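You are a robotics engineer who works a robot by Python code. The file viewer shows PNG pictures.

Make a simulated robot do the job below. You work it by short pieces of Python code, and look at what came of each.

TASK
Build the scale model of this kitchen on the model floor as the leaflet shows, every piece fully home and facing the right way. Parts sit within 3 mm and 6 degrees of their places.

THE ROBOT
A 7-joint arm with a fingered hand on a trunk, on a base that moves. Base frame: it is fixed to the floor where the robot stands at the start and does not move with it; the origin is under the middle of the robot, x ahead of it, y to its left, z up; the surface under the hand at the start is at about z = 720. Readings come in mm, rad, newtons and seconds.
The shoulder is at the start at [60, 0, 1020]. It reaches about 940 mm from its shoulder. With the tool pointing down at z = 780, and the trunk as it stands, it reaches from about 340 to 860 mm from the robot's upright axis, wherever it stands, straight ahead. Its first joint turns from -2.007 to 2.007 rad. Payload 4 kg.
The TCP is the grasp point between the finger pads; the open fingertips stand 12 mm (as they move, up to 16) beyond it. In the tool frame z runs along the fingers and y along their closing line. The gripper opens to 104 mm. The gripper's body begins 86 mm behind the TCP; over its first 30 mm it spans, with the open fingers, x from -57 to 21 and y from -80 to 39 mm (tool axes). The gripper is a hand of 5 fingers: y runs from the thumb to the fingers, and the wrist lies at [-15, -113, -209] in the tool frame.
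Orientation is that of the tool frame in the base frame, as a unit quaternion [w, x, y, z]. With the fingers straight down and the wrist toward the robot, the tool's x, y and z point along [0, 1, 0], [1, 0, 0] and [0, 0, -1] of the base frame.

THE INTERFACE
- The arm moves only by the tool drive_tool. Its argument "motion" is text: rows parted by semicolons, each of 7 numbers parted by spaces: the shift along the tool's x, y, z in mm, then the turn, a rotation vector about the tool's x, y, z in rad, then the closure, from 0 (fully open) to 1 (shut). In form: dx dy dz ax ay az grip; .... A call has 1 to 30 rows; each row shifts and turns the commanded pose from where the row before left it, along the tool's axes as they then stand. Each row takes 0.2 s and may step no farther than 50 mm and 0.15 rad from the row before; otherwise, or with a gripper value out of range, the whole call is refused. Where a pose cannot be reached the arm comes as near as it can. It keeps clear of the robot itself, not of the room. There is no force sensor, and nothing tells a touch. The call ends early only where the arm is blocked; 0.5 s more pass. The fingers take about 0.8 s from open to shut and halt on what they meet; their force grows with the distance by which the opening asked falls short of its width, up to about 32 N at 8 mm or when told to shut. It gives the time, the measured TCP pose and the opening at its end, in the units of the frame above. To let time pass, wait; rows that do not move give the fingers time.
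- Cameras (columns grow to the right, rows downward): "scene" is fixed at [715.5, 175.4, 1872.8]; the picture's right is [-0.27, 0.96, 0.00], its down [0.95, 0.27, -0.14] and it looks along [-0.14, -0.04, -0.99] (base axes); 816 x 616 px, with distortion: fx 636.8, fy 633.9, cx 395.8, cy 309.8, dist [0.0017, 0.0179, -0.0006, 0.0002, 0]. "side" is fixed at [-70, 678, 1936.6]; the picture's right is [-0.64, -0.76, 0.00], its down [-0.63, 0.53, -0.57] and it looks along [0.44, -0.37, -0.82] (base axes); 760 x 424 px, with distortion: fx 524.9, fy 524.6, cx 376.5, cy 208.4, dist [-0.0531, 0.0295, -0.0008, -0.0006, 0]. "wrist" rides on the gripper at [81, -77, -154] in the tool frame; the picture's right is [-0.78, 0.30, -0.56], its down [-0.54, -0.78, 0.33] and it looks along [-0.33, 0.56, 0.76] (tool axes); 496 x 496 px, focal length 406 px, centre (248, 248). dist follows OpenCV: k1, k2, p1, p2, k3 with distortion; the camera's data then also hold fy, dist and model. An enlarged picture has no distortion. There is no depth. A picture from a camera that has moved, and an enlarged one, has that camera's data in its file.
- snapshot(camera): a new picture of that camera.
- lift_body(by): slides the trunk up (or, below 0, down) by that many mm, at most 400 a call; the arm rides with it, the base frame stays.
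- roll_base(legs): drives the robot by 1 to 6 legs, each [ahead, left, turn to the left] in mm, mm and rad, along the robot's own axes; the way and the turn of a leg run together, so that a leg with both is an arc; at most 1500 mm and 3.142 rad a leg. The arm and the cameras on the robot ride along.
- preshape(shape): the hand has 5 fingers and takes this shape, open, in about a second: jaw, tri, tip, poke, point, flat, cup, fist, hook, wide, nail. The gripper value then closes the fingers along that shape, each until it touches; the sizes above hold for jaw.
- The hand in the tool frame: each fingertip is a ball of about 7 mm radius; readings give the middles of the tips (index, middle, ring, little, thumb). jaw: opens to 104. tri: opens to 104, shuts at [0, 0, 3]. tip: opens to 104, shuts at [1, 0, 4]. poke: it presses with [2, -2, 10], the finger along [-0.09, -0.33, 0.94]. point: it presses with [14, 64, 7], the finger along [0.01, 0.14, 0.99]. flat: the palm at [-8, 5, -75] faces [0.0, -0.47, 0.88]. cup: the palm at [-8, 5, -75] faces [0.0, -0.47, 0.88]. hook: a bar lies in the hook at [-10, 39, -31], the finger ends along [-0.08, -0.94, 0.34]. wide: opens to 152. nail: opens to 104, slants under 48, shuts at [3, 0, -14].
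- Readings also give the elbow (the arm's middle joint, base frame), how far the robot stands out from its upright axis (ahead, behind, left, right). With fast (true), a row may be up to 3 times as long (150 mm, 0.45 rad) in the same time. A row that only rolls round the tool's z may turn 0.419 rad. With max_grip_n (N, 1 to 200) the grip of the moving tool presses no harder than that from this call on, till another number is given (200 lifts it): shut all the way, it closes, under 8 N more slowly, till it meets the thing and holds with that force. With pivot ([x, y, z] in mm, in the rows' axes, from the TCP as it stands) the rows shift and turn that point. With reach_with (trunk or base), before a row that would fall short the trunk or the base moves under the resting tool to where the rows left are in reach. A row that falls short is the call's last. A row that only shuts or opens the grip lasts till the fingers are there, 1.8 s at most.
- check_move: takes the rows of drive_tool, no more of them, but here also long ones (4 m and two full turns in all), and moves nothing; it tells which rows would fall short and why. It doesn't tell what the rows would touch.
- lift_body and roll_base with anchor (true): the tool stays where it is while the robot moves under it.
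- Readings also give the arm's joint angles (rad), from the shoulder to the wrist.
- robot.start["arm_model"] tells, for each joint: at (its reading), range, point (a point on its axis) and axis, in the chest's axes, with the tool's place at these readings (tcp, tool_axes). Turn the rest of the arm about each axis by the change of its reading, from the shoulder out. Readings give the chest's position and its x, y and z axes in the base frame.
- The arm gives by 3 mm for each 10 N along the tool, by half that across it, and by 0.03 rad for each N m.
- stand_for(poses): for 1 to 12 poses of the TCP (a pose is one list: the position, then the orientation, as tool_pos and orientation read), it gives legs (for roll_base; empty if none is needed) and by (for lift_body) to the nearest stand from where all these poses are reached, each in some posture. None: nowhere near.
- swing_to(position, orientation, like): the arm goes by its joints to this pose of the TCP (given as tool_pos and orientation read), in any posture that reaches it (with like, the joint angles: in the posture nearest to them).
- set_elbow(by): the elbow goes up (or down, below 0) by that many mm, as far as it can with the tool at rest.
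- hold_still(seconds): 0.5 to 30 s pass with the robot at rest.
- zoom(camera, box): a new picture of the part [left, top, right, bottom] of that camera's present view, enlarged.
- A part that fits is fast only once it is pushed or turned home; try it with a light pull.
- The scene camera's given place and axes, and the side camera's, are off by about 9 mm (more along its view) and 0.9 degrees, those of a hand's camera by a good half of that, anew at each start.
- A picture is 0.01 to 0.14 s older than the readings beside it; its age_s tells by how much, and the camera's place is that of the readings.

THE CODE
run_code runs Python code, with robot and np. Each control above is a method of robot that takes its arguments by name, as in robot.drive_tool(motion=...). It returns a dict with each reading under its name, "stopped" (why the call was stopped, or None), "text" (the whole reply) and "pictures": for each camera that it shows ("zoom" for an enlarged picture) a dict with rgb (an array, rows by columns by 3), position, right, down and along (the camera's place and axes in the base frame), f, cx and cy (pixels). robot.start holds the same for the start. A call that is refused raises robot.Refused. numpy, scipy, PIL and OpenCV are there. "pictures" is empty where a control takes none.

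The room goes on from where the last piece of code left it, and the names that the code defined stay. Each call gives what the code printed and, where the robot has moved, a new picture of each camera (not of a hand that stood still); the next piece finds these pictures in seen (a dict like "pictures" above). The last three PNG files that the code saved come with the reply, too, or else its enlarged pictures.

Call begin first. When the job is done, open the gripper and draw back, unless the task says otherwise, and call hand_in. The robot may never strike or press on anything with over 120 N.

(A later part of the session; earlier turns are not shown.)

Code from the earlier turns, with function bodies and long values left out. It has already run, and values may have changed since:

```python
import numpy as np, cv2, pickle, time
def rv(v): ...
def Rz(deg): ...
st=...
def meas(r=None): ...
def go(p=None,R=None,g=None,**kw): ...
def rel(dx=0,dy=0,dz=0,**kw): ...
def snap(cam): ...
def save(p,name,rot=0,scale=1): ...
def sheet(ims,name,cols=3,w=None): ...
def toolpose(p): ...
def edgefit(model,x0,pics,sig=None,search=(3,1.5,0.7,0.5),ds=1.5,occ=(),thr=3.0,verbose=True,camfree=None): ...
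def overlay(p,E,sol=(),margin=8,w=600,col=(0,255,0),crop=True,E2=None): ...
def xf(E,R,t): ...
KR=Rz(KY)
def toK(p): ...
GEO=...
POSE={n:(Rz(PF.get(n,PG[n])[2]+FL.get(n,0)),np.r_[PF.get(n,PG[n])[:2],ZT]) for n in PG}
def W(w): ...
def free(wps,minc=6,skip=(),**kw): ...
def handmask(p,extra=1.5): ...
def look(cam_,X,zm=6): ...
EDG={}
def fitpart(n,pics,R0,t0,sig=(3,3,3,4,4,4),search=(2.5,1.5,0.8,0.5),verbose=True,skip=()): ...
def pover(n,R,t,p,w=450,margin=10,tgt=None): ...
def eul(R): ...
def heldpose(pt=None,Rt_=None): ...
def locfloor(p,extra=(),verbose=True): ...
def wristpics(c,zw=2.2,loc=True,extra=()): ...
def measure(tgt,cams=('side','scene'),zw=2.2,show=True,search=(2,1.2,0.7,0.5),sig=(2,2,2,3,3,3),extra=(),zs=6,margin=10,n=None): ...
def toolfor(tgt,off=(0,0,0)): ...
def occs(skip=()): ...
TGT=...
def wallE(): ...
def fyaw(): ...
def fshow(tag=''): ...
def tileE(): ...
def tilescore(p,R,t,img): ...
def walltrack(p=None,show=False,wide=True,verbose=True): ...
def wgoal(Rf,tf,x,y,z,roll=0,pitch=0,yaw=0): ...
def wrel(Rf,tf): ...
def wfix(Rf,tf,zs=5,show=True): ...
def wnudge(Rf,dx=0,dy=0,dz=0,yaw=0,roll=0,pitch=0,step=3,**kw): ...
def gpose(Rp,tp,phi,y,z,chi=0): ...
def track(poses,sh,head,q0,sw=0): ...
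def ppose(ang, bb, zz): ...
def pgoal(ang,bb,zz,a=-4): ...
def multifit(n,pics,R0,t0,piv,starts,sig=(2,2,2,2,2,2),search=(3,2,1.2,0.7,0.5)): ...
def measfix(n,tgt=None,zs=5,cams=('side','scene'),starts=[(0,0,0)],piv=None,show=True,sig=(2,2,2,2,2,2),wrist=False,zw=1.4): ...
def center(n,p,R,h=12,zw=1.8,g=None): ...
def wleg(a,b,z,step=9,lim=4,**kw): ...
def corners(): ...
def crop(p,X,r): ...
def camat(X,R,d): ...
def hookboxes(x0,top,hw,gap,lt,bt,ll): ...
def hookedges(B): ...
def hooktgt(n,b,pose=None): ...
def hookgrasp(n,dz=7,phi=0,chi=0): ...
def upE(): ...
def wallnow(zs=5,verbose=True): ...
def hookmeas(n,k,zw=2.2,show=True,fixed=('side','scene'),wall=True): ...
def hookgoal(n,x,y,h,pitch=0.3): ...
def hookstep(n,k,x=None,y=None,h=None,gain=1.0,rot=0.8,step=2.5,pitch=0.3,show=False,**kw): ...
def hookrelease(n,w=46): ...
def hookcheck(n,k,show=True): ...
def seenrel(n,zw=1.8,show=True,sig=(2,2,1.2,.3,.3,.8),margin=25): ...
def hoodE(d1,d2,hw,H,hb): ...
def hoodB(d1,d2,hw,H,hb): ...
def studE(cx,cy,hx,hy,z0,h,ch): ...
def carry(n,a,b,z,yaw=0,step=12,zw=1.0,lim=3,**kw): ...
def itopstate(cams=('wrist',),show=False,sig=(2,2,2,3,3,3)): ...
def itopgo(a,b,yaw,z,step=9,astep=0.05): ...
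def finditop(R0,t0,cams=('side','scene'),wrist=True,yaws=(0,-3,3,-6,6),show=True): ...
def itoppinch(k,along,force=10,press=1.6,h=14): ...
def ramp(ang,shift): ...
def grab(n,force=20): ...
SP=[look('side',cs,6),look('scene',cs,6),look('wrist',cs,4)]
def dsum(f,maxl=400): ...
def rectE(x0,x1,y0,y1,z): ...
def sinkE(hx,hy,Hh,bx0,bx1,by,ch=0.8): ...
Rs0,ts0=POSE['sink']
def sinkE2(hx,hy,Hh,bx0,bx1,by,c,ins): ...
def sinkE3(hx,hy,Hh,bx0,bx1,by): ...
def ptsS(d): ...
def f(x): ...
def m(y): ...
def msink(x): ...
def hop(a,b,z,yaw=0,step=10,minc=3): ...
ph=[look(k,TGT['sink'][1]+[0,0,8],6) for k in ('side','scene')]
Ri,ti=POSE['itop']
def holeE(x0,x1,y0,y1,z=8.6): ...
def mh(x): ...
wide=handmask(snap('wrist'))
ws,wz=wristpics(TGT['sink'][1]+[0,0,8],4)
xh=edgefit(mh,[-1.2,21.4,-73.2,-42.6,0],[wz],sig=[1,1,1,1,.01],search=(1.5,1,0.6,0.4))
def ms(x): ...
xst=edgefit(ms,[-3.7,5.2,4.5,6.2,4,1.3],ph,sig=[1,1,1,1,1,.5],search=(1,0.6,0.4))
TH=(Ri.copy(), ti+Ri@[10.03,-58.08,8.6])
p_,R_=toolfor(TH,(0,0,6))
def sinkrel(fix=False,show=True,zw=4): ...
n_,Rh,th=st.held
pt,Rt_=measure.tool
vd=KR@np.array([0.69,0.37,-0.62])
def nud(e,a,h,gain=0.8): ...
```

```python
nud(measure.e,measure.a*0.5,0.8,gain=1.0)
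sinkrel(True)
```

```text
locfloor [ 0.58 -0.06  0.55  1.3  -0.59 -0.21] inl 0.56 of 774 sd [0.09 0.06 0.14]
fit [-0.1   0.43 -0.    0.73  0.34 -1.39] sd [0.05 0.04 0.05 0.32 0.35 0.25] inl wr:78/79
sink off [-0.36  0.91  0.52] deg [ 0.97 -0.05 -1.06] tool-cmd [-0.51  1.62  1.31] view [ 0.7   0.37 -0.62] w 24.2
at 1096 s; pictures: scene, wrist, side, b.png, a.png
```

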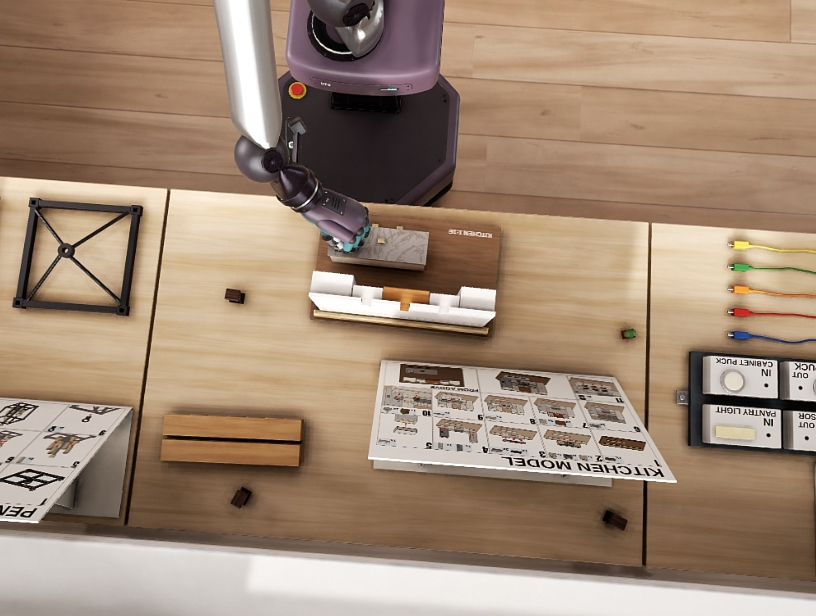

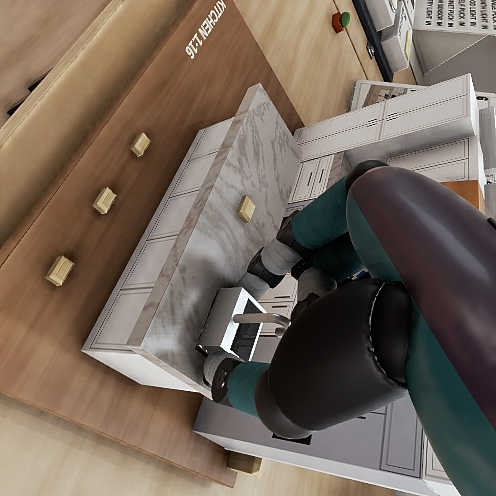

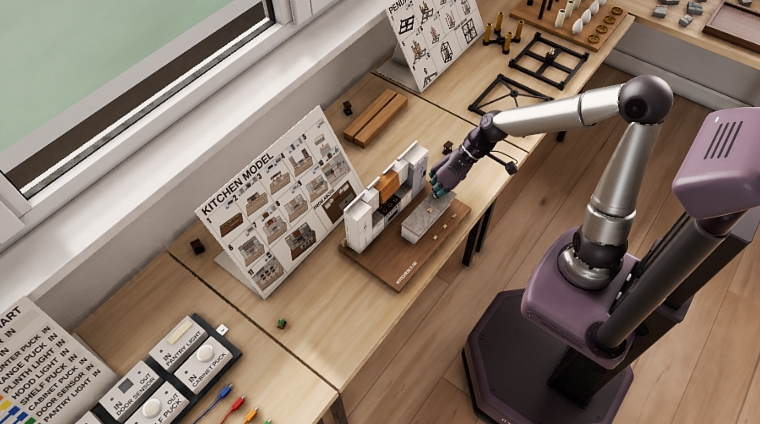

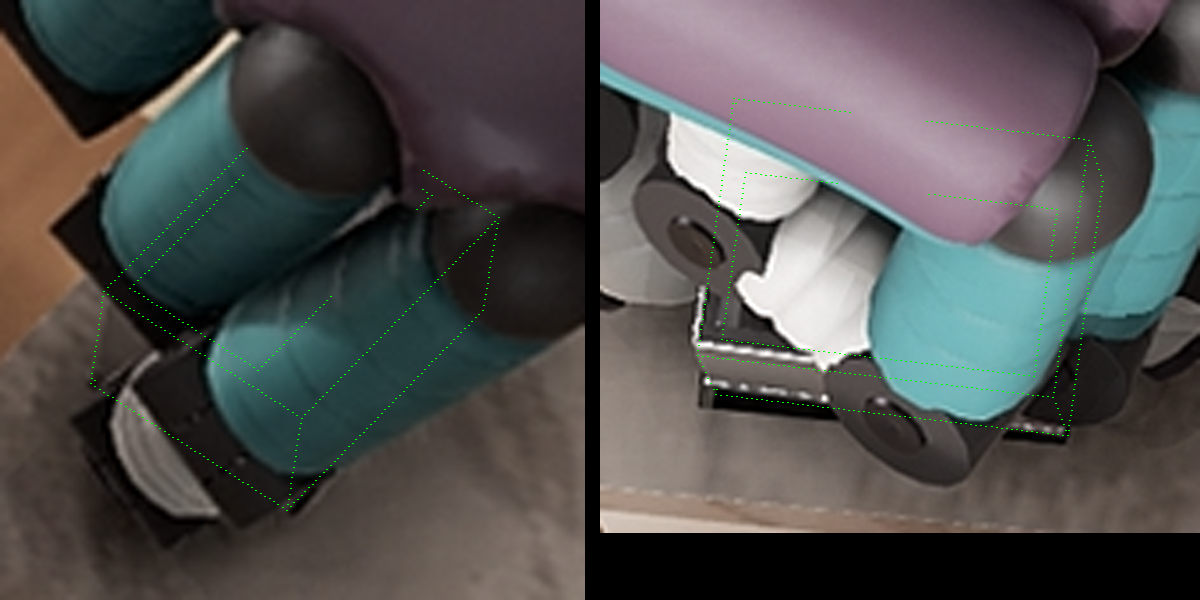

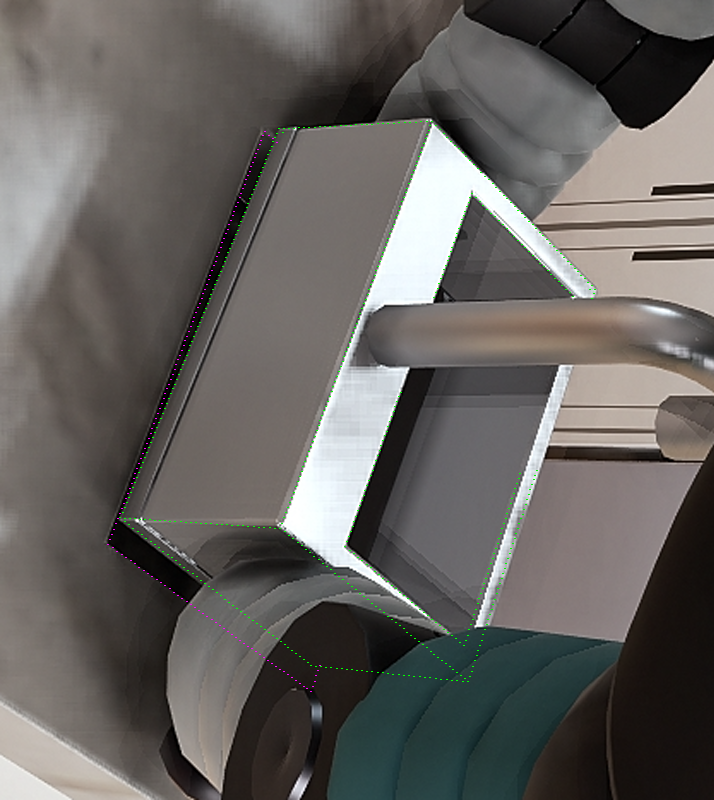

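```python
print(st.r['fingertips'])
nud(measure.e,[0,0,0],2.0,gain=1.0)
sinkrel(True); print(st.r['fingertips'])
```

```text
[[-0.4, 18.3, 4.5], [-9.1, -2.7, -59.1], [-24.9, -4.0, -65.8], [-37.4, -6.2, -70.7], [0.3, -22.3, 2.5]]
locfloor [-1.35  0.13 -0.95 -0.55 -0.09 -0.11] inl 0.56 of 788 sd [0.09 0.06 0.14]
fit [ 0.01 -0.1  -0.01 -0.29 -1.1  -0.11] sd [0.05 0.04 0.05 0.3  0.3  0.24] inl wr:76/76
sink off [ 0.55 -1.25  0.94] deg [ 0.4  -1.08 -1.27] tool-cmd [-0.16  0.45  0.16] view [ 0.7   0.36 -0.61] w 23.7
[[0.3, 16.8, 5.3], [-9.1, -2.7, -59.1], [-24.9, -4.0, -65.8], [-37.4, -6.2, -70.7], [0.3, -22.3, 2.5]]
at 1097 s; pictures: scene, wrist, side, b.png, a.png
```

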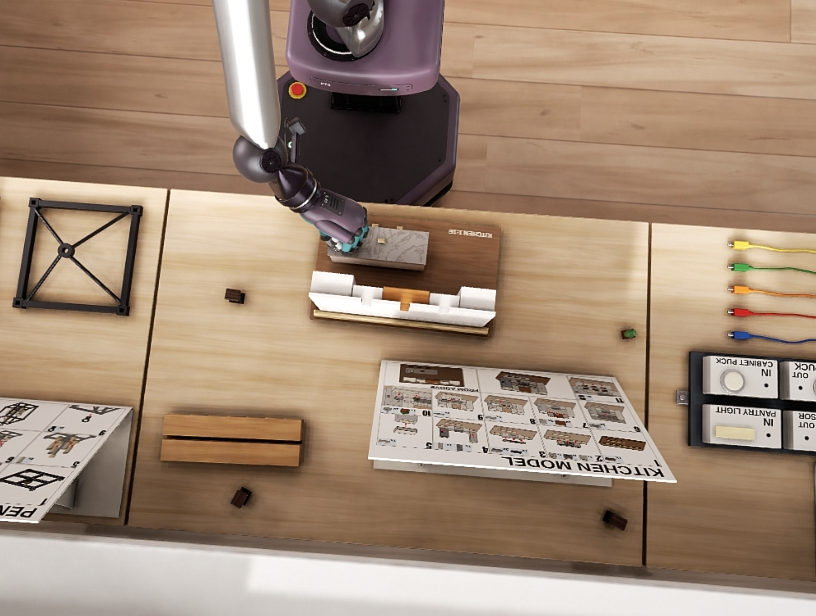

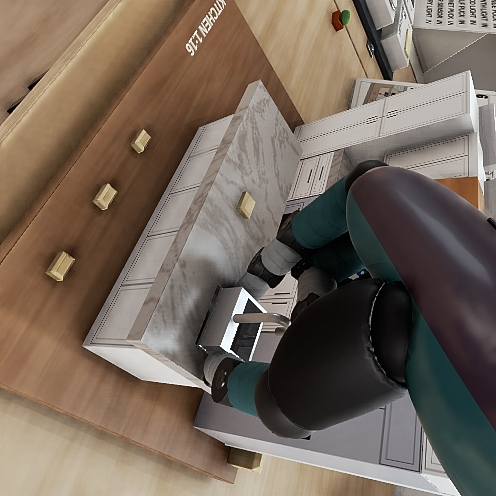

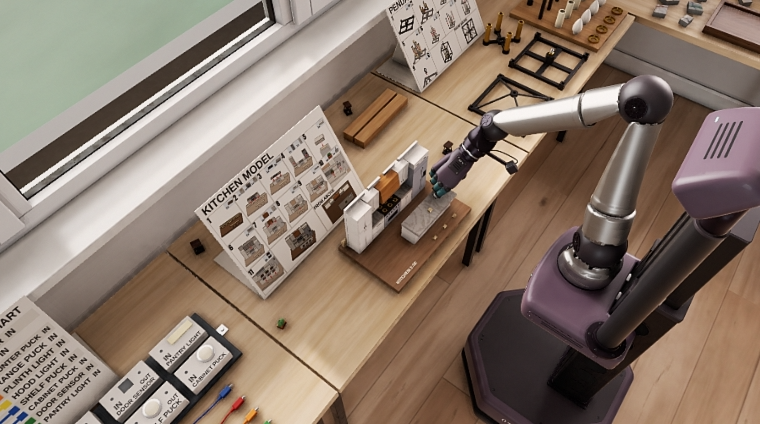

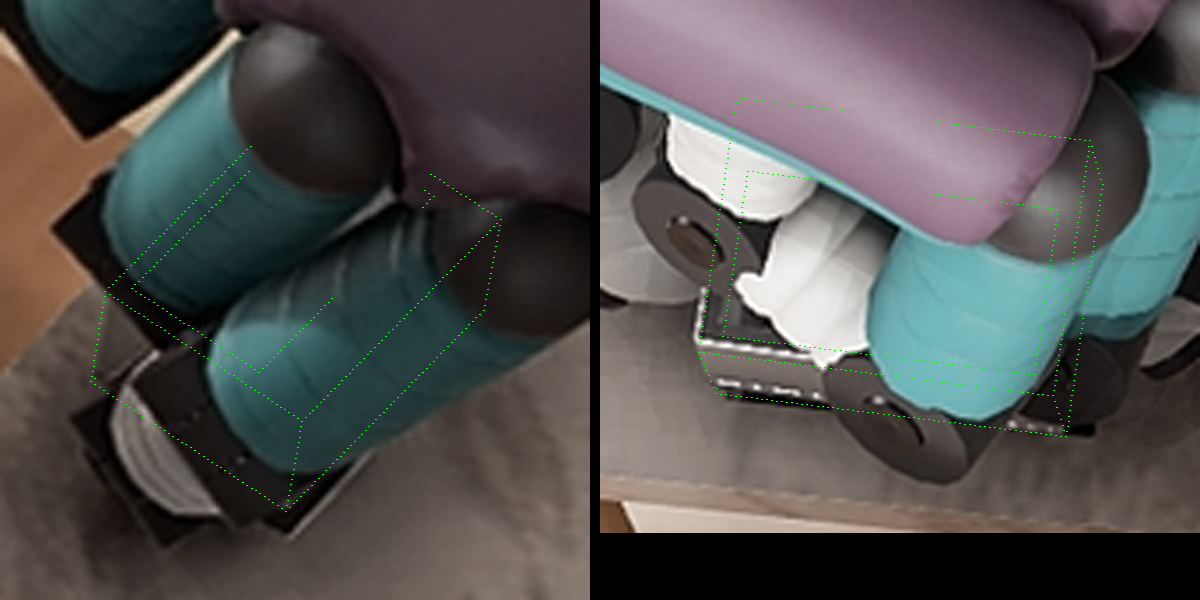

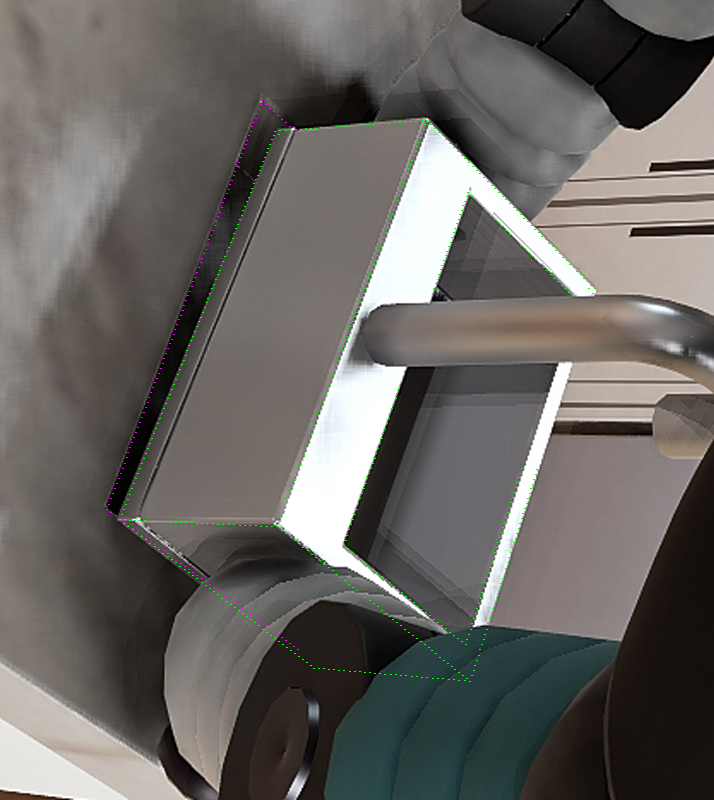

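```python
rel(dz=5,step=3,quiet=True)
e=measure.e+[0,0,5]
tg2=(TH[0],TH[1]+KR@[-21,3,0])
R0,t0=heldpose(st.p,st.R)
dR=rv(np.radians(KR@(-measure.a*0.8))); R=dR@st.R
t=t0+KR@(np.array([-21,3,5])-e)
go(t-R@st.held[2],R,step=6,astep=0.02,quiet=True)
rel(dz=-4.8,step=2,quiet=True)
sinkrel(False,show=False)
go(g=W(38),quiet=True); st.held=None
robot.hold_still(seconds=0.5)
rel(dz=3.5,step=2,quiet=True)
def resting(n,z,zw=4,sig=(2,2,0.02,.1,.1,2)):
    R0,t0=POSE[n]; yaw=np.degrees(np.arctan2(R0[1,0],R0[0,0])); R0=Rz(yaw); t0=np.r_[t0[:2],z]
    wide,wz=wristpics(t0+[0,0,8],zw)
    R,t=fitpart(n,[wz],R0,t0,sig=sig,search=(2,1.2,0.7,0.4)); POSE[n]=(R,t)
    pt,Rt_=toolpose(wz)
    print('K',toK(t),'yaw',eul(R@KR.T),'tips in part',(np.array(st.r['fingertips'])[[0,4]]@Rt_.T+pt-t)@R,'tool-cmd',(pt-st.p)@KR)
    save(pover(n,R,t,wz,w=700,margin=18),'a.png'); return pt,Rt_
resting('sink',TH[1][2]); print(st.r['fingertips'])
```

```text
locfloor [-0.78 -0.27 -0.52 -0.65 -0.95  0.81] inl 0.58 of 653 sd [0.11 0.07 0.15]
fit [ 0.05 -0.38 -0.01 -0.55  1.28  0.69] sd [0.05 0.04 0.05 0.27 0.35 0.24] inl wr:79/79
sink off [-21.4    4.06   1.19] deg [-0.04  1.28  0.49] tool-cmd [-0.57  1.45  0.86] view [ 0.68  0.37 -0.63] w 24.4
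locfloor [ 0.39 -0.13  1.52  0.25 -1.16  0.06] inl 0.57 of 663 sd [0.11 0.07 0.15]
fit [ 1.84 -0.64  0.    0.03  0.06  0.09] sd [0.05 0.04 0.02 0.1  0.09 0.24] inl wr:85/128
K [-106.4  -112.74   60.96] yaw [0.03 0.06 0.63] tips in part [[ -1.41  28.35  10.61]
 [ -3.14 -25.11  12.75]] tool-cmd [-0.39  1.34 -0.82]
[[-0.4, 26.0, 4.2], [-7.7, -3.8, -47.0], [-25.2, -6.6, -55.7], [-35.5, -8.1, -62.2], [-0.3, -27.5, 2.6]]
at 1103 s; pictures: scene, wrist, side, a.png
```

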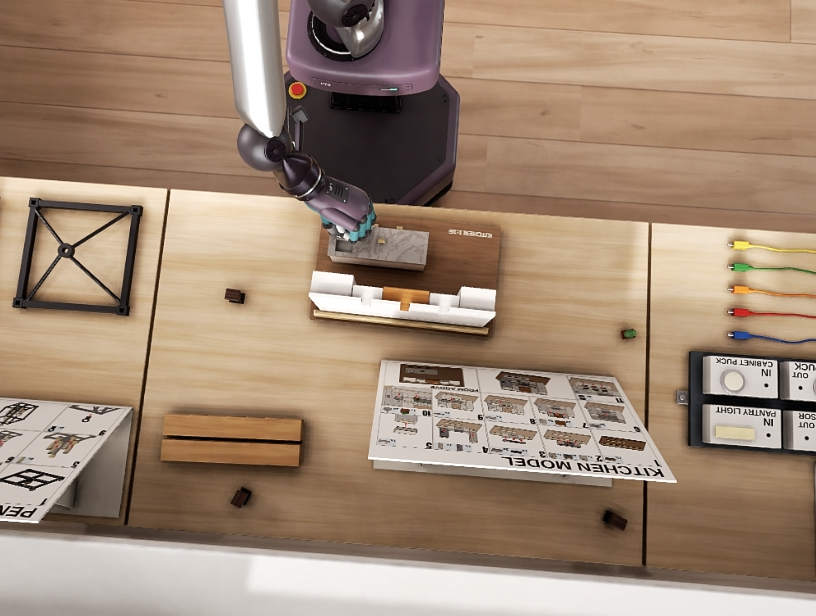

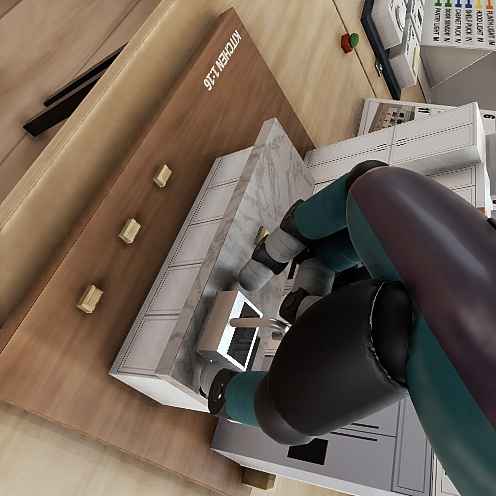

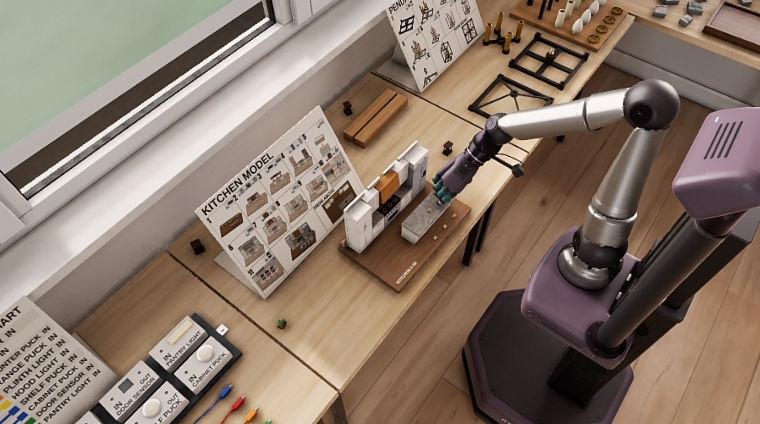

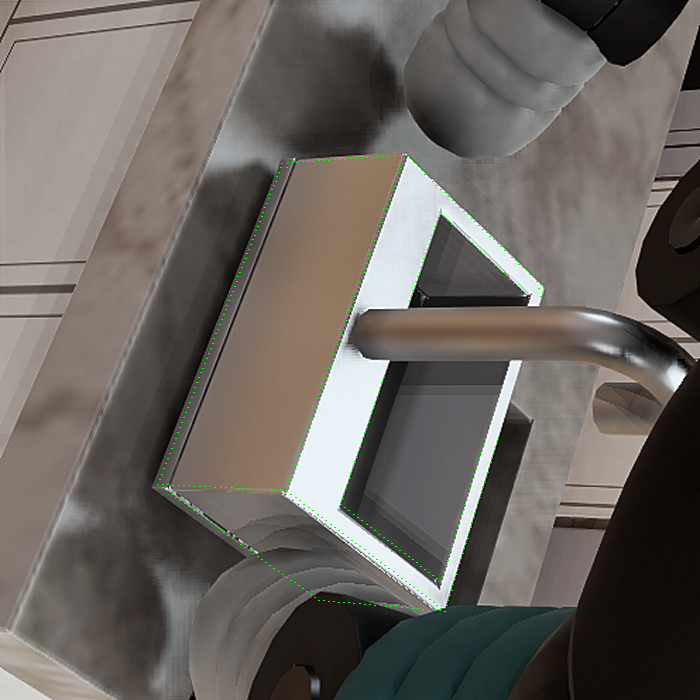

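```python
R0,t0=POSE['sink']
wide,wz=wristpics(t0+[0,0,8],4)
ims=[]
for dz in (0,-0.7):
    R,t=fitpart('sink',[wz],R0,t0+[0,0,dz],sig=(3,3,3,3,3,3),search=(0.7,0.5,0.35))
    pt,Rt_=toolpose(wz)
    print('K',toK(t),eul(R@KR.T)@KR,'tips',(np.array(st.r['fingertips'])[[0,4]]@Rt_.T+pt-t)@R)
ims.append(pover('sink',R,t,wz,w=700,margin=10))
pp=[look(k,t+[0,0,7],6) for k in ('side','scene')]
ims+=[pover('sink',R,t,p,w=700,margin=10) for p in pp]
ims.append(overlay(wide,xf(EDG['itop'],Ri,ti),[(Ri,ti,GEO['itop'][0])],w=700))
sheet(ims,'a.png',cols=2)
```

```text
locfloor [ 0.39 -0.13  1.52  0.32 -1.16  0.07] inl 0.56 of 665 sd [0.11 0.07 0.15]
fit [-2.14 -1.87  2.14 -0.07  1.24  0.04] sd [0.21 0.19 0.23 0.22 0.21 0.25] inl wr:126/126
K [-108.99 -114.18   63.1 ] [0.21 1.29 0.67] tips [[  1.03  29.78   8.42]
 [ -0.77 -23.67  10.68]]
fit [-2.14 -1.86  2.83 -0.06  1.24  0.05] sd [0.21 0.19 0.24 0.22 0.21 0.25] inl wr:126/126
K [-108.98 -114.17   63.09] [0.21 1.29 0.67] tips [[  1.03  29.77   8.42]
 [ -0.79 -23.67  10.69]]
at 1103 s; pictures: a.png
```

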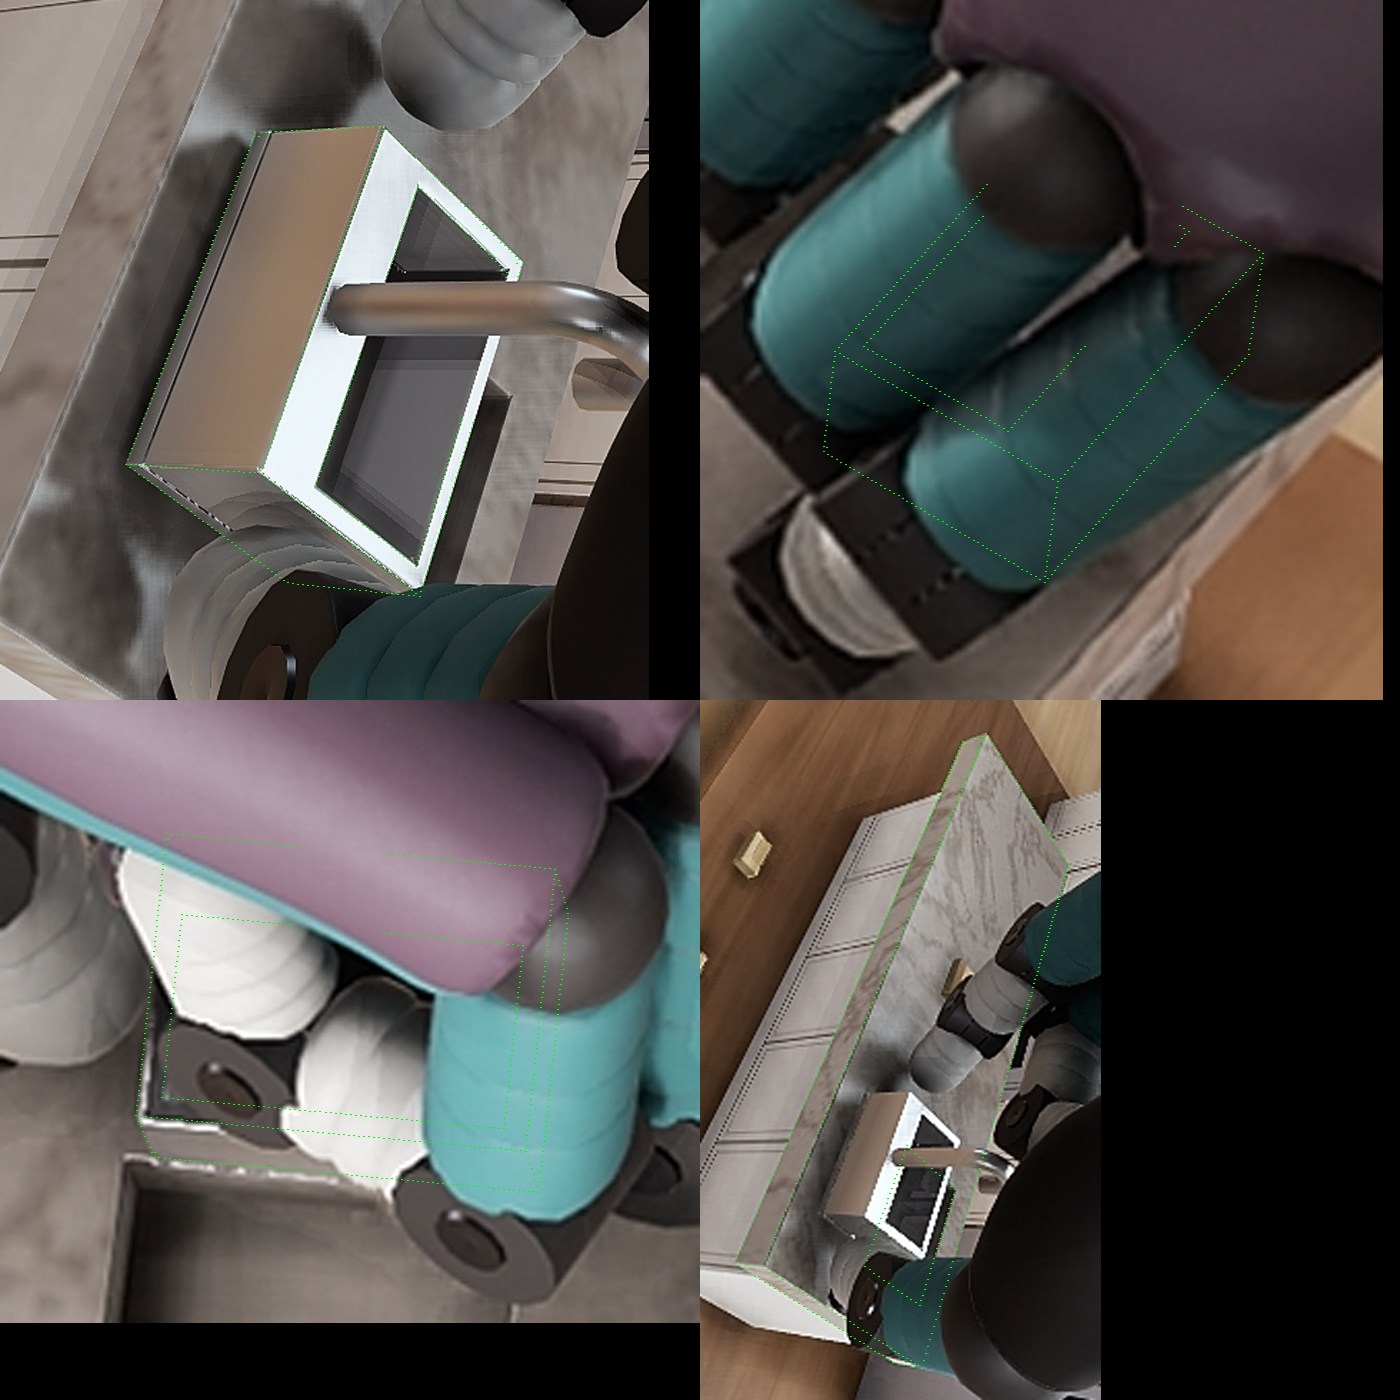

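```python
def msink(x):
    R=Rz(x[2])@Rs0; t=ts0+[x[0],x[1],x[9]]
    return xf(sinkE3(*x[3:9]),R,t),[(R,t,[-x[3],x[3],-x[4],x[4],0,x[5]])]
for z0 in (0,1,2,2.5):
    xs=edgefit(msink,[0.3,0.6,0.6,10.87,14.7,13.5,-4.8,9.3,12.9,z0],SP[:2],sig=[2,2,3,.3,.3,.3,.3,.3,.3,2],search=(0.8,0.6,0.4))
sheet([overlay(p,*msink(xs),margin=8,w=700) for p in SP[:2]],'a.png',cols=2)
```

```text
fit [-0.02  0.63  0.67 10.93 14.49 12.87 -4.41  8.9  12.87  1.58] sd [0.04 0.07 0.2  0.04 0.06 0.22 0.09 0.08 0.1  0.23] inl si:100/173 sc:139/174
fit [-0.02  0.65  0.68 10.93 14.5  12.83 -4.41  8.9  12.86  1.62] sd [0.04 0.07 0.2  0.04 0.06 0.22 0.09 0.08 0.1  0.23] inl si:102/173 sc:139/174
fit [-0.01  0.64  0.68 10.93 14.47 12.83 -4.42  8.89 12.88  1.68] sd [0.04 0.07 0.2  0.04 0.06 0.22 0.08 0.08 0.09 0.23] inl si:97/173 sc:141/174
fit [-0.02  0.67  0.64 10.93 14.43 12.95 -4.96  8.9  12.92  1.78] sd [0.04 0.07 0.21 0.04 0.06 0.22 0.1  0.08 0.09 0.23] inl si:83/175 sc:142/176
at 1103 s; pictures: a.png
```

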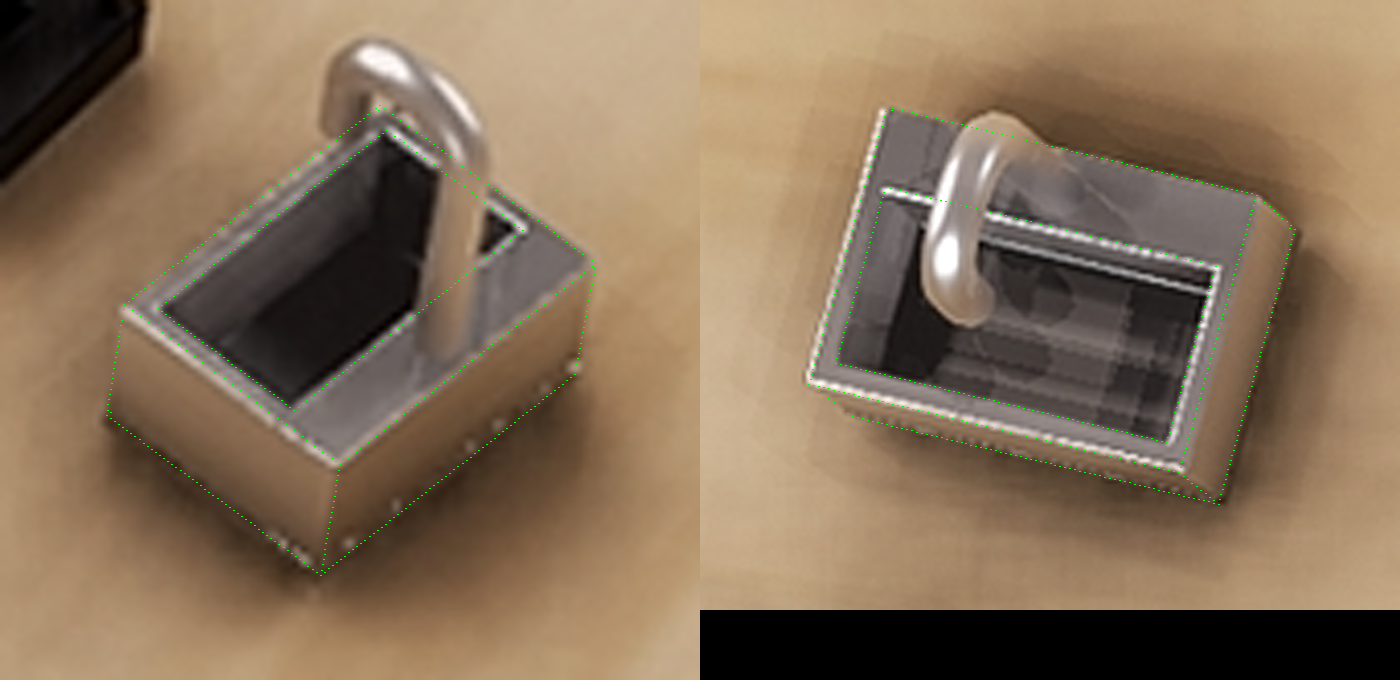

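```python
vd=KR@np.array([0.68,0.37,-0.63])
POSE['sink']=(R,t+vd*0.6)
def freefit(n,zw=4,back=0.6,search=(1.2,0.7,0.5,0.35),sig=(3,3,3,3,3,3),tgt=None):
    R0,t0=POSE[n] if not st.held else heldpose()
    wide,wz=wristpics(t0+[0,0,8],zw); pt,Rt_=toolpose(wz)
    if st.held: R0,t0=heldpose(pt,Rt_)
    R,t=fitpart(n,[wz],R0,t0,sig=sig,search=search)
    v=t-wz['position']; t=t+back*v/np.linalg.norm(v); POSE[n]=(R,t)
    if st.held: st.held=(n,Rt_.T@R,Rt_.T@(t-pt))
    print('K',toK(t),'deg',eul(R@KR.T)@KR,'tips in part',(np.array(st.r['fingertips'])[[0,4]]@Rt_.T+pt-t)@R,'tool-cmd',(pt-st.p)@KR)
    save(pover(n,R,t,wz,w=700,margin=14),'a.png'); measure.tool=(pt,Rt_)
wnudge(KR,dx=-1.2,dy=-2.0,dz=0.4,roll=2.0)
freefit('sink')
```

```text
locfloor [ 0.06 -0.53  0.18 -0.25 -1.35  1.32] inl 0.56 of 685 sd [0.11 0.07 0.15]
fit [-0.41 -0.44  0.38  0.09 -0.04  0.03] sd [0.2  0.18 0.22 0.21 0.21 0.25] inl wr:121/125
K [-108.64 -114.07   62.71] deg [0.29 1.23 0.7 ] tips in part [[ -0.93  26.89  10.34]
 [ -2.68 -26.6   11.04]] tool-cmd [-0.72  0.4  -0.4 ]
at 1104 s; pictures: scene, wrist, side, a.png
```

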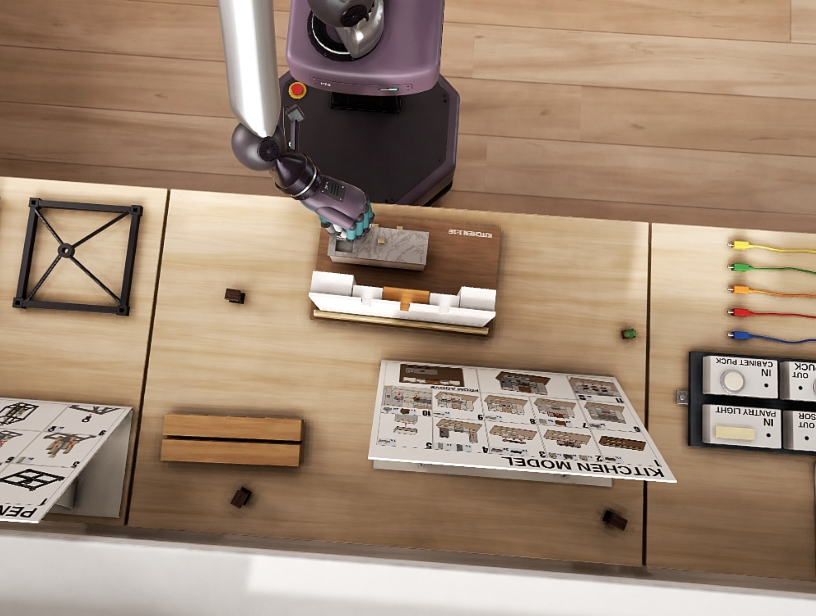

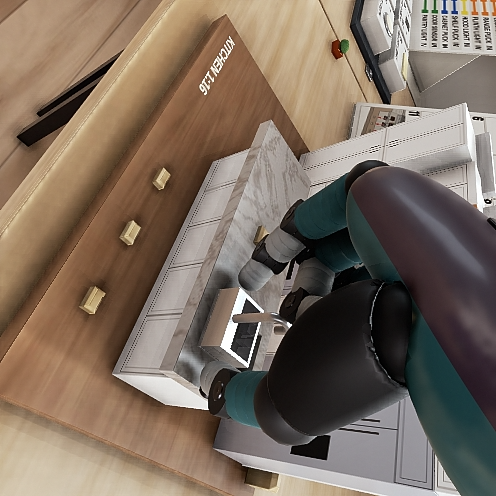

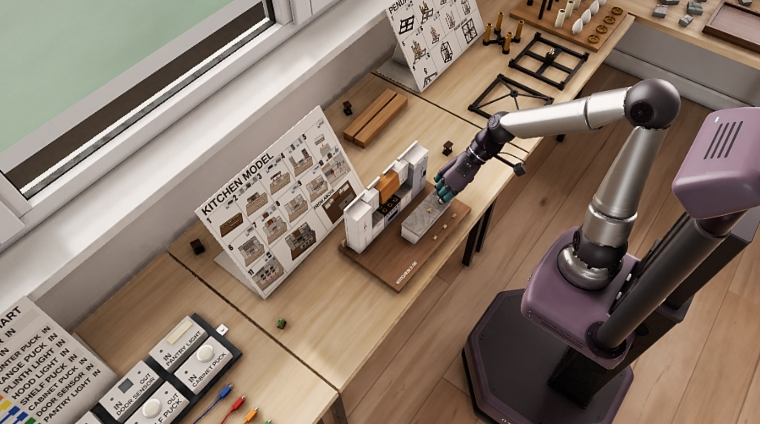

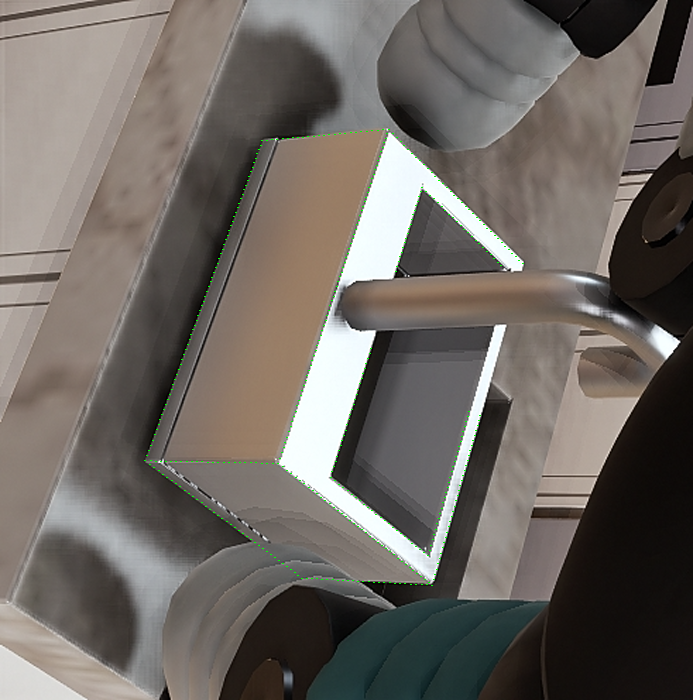

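```python
grab('sink',6)
freefit('sink')
rel(dz=5,step=2,quiet=True)
freefit('sink'); print(st.r['gripper_width'])
```

```text
grip w 22.3 [[-0.2, 19.1, 3.8], [-7.5, -3.2, -56.5], [-0.3, -21.3, 3.0]]
locfloor [ 0.14 -0.55  0.16 -0.55 -1.07  1.34] inl 0.57 of 704 sd [0.11 0.07 0.15]
fit [-0.25 -0.55  1.41  0.05  0.14 -0.91] sd [0.27 0.25 0.3  0.38 0.25 0.33] inl wr:77/77
K [-108.47 -113.82   62.79] deg [ 0.5   1.28 -0.11] tips in part [[ -2.22  19.95  10.91]
 [ -2.64 -20.45  11.28]] tool-cmd [-1.07  0.59  0.14]
locfloor [-0.22 -0.18 -0.3  -0.78  0.8  -1.01] inl 0.53 of 759 sd [0.1  0.06 0.15]
fit [-0.79 -0.5   0.45  0.19  0.36  1.05] sd [0.27 0.24 0.3  0.39 0.25 0.33] inl wr:77/77
K [-108.64 -114.13   67.11] deg [0.73 1.59 0.9 ] tips in part [[ -1.4   20.12  10.76]
 [ -2.57 -20.26  11.29]] tool-cmd [-0.72  0.38 -0.61]
24.0
at 1107 s; pictures: scene, wrist, side, a.png
```

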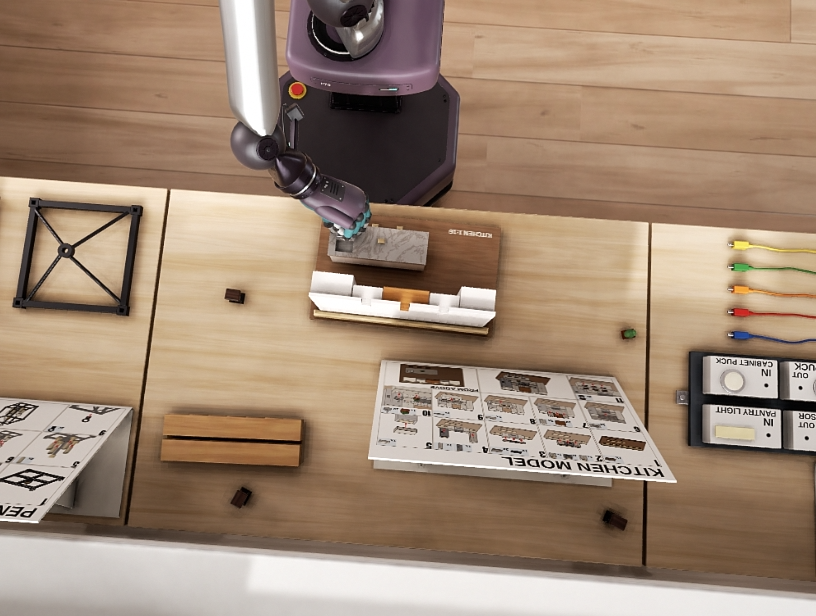

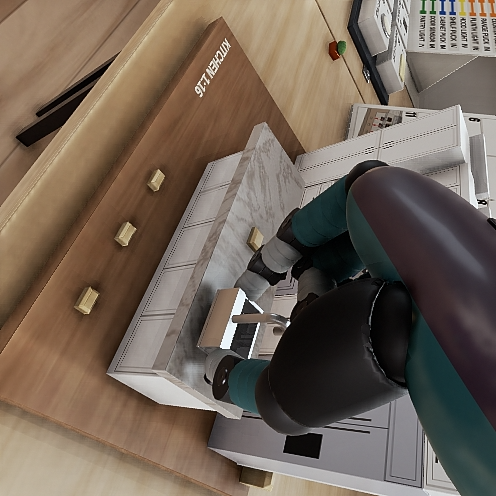

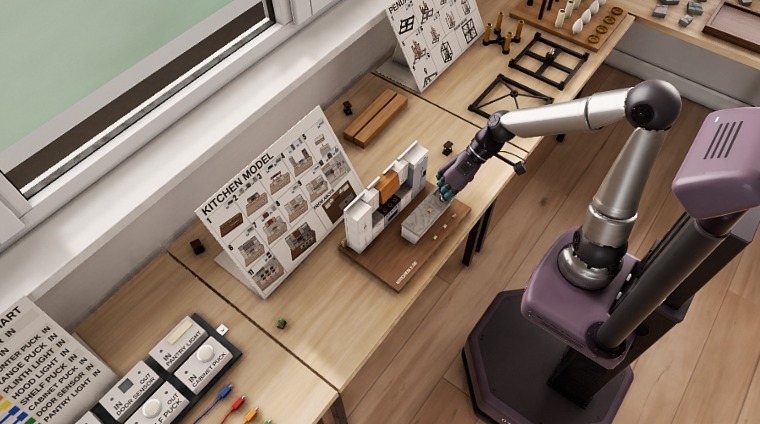

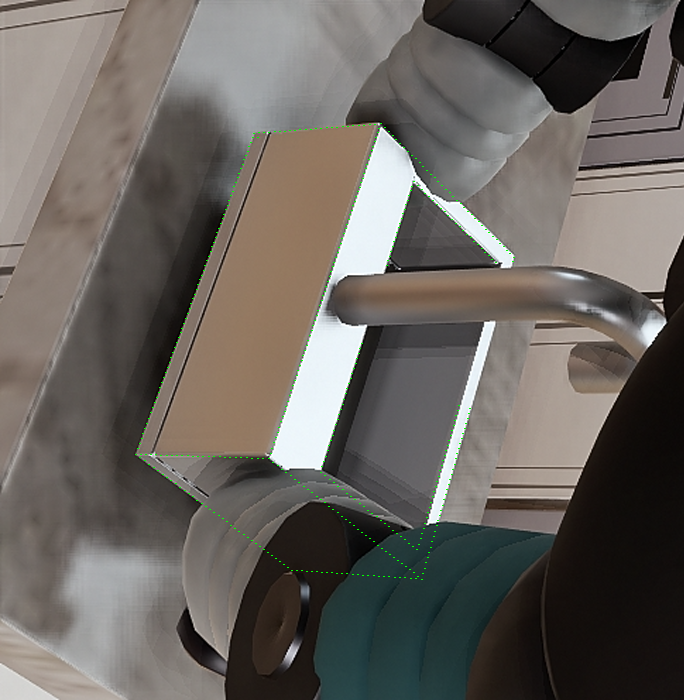

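```python
BI=np.array([0.3,1.25,0])
def offs():
    R,t=POSE['sink']; measure.e=(t-TH[1])@KR; measure.a=eul(R@TH[0].T)@KR-BI
    print('off',measure.e,measure.a)
offs()
e=measure.e
R0,t0=heldpose(st.p,st.R)
R=rv(np.radians(KR@(-measure.a*0.8)))@st.R
t=t0+KR@np.array([-e[0]-0.4,-e[1]+0.2,0])
go(t-R@st.held[2],R,step=5,astep=0.02,quiet=True)
rel(dz=-2,step=2,quiet=True)
freefit('sink'); offs()
```

```text
off [-21.96   1.71   6.15] [0.43 0.29 0.85]
locfloor [ 0.49  0.03 -0.89 -1.27  0.67  0.49] inl 0.55 of 897 sd [0.08 0.06 0.13]
fit [-0.36 -0.27  0.38 -0.15 -0.   -0.25] sd [0.28 0.26 0.31 0.33 0.24 0.29] inl wr:80/81
K [ -87.12 -115.7    64.94] deg [0.12 1.18 0.16] tips in part [[ -1.49  20.09  10.82]
 [ -2.48 -20.3   11.24]] tool-cmd [-0.82  0.34 -0.79]
off [-0.44  0.14  3.98] [-0.18 -0.11  0.11]
at 1109 s; pictures: scene, wrist, side, a.png
```

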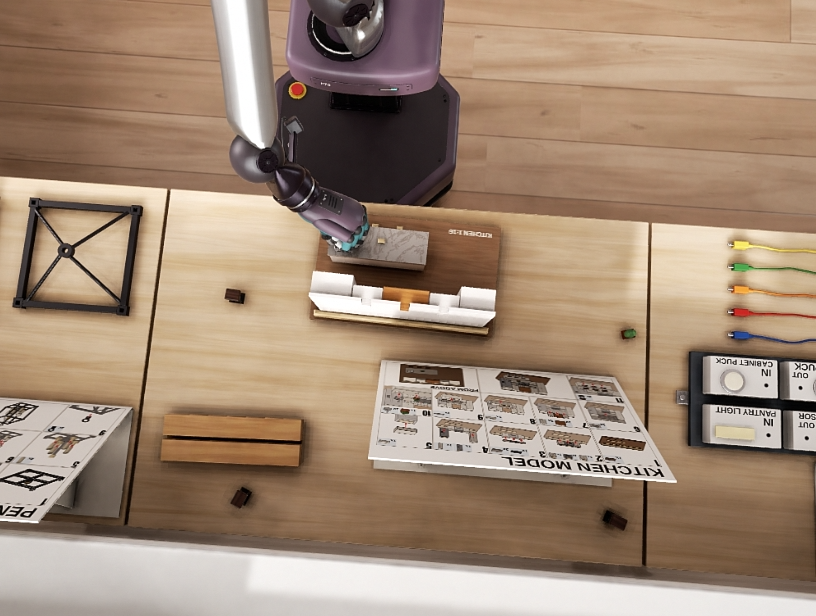

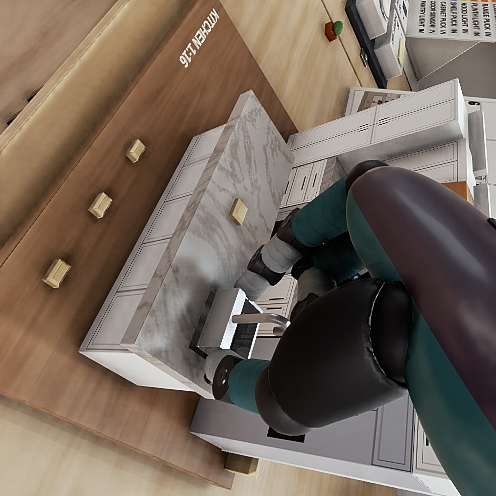

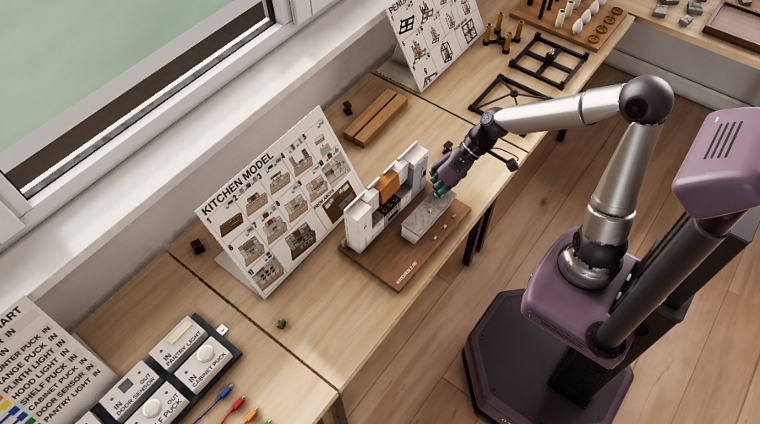

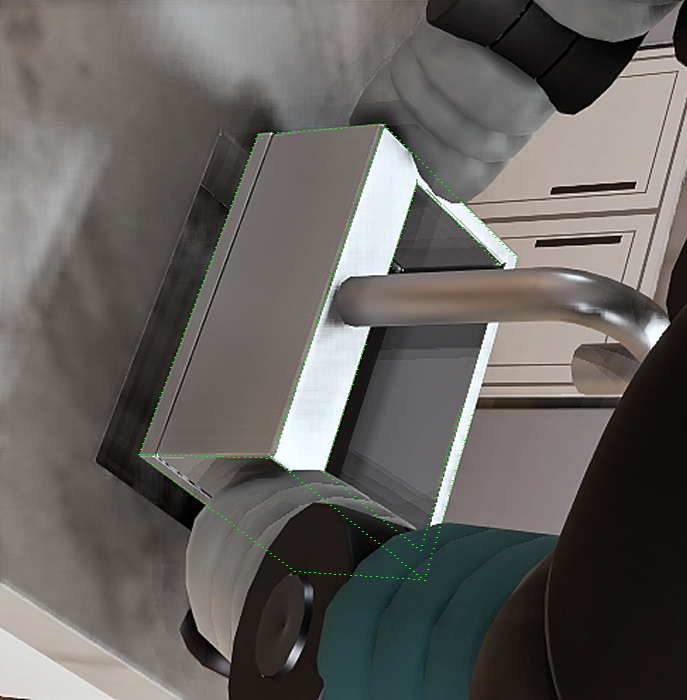

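```python
wnudge(KR,dx=0.3,dy=-0.1,dz=-6.0,step=1.2)
freefit('sink'); offs()
```

```text
locfloor [ 0.56 -0.88  0.33 -0.21  0.14 -1.05] inl 0.58 of 789 sd [0.09 0.06 0.14]
fit [ 0.14  0.12 -0.16  0.09  0.9   0.89] sd [0.66 0.59 0.66 0.46 0.3  0.38] inl wr:55/55
K [ -86.47 -115.47   59.16] deg [0.25 2.08 1.06] tips in part [[ -1.82  19.83  11.24]
 [ -3.45 -20.55  11.81]] tool-cmd [-0.91  0.36 -0.04]
off [ 0.21  0.38 -1.8 ] [-0.05  0.78  1.01]
at 1112 s; pictures: scene, wrist, side, a.png
```

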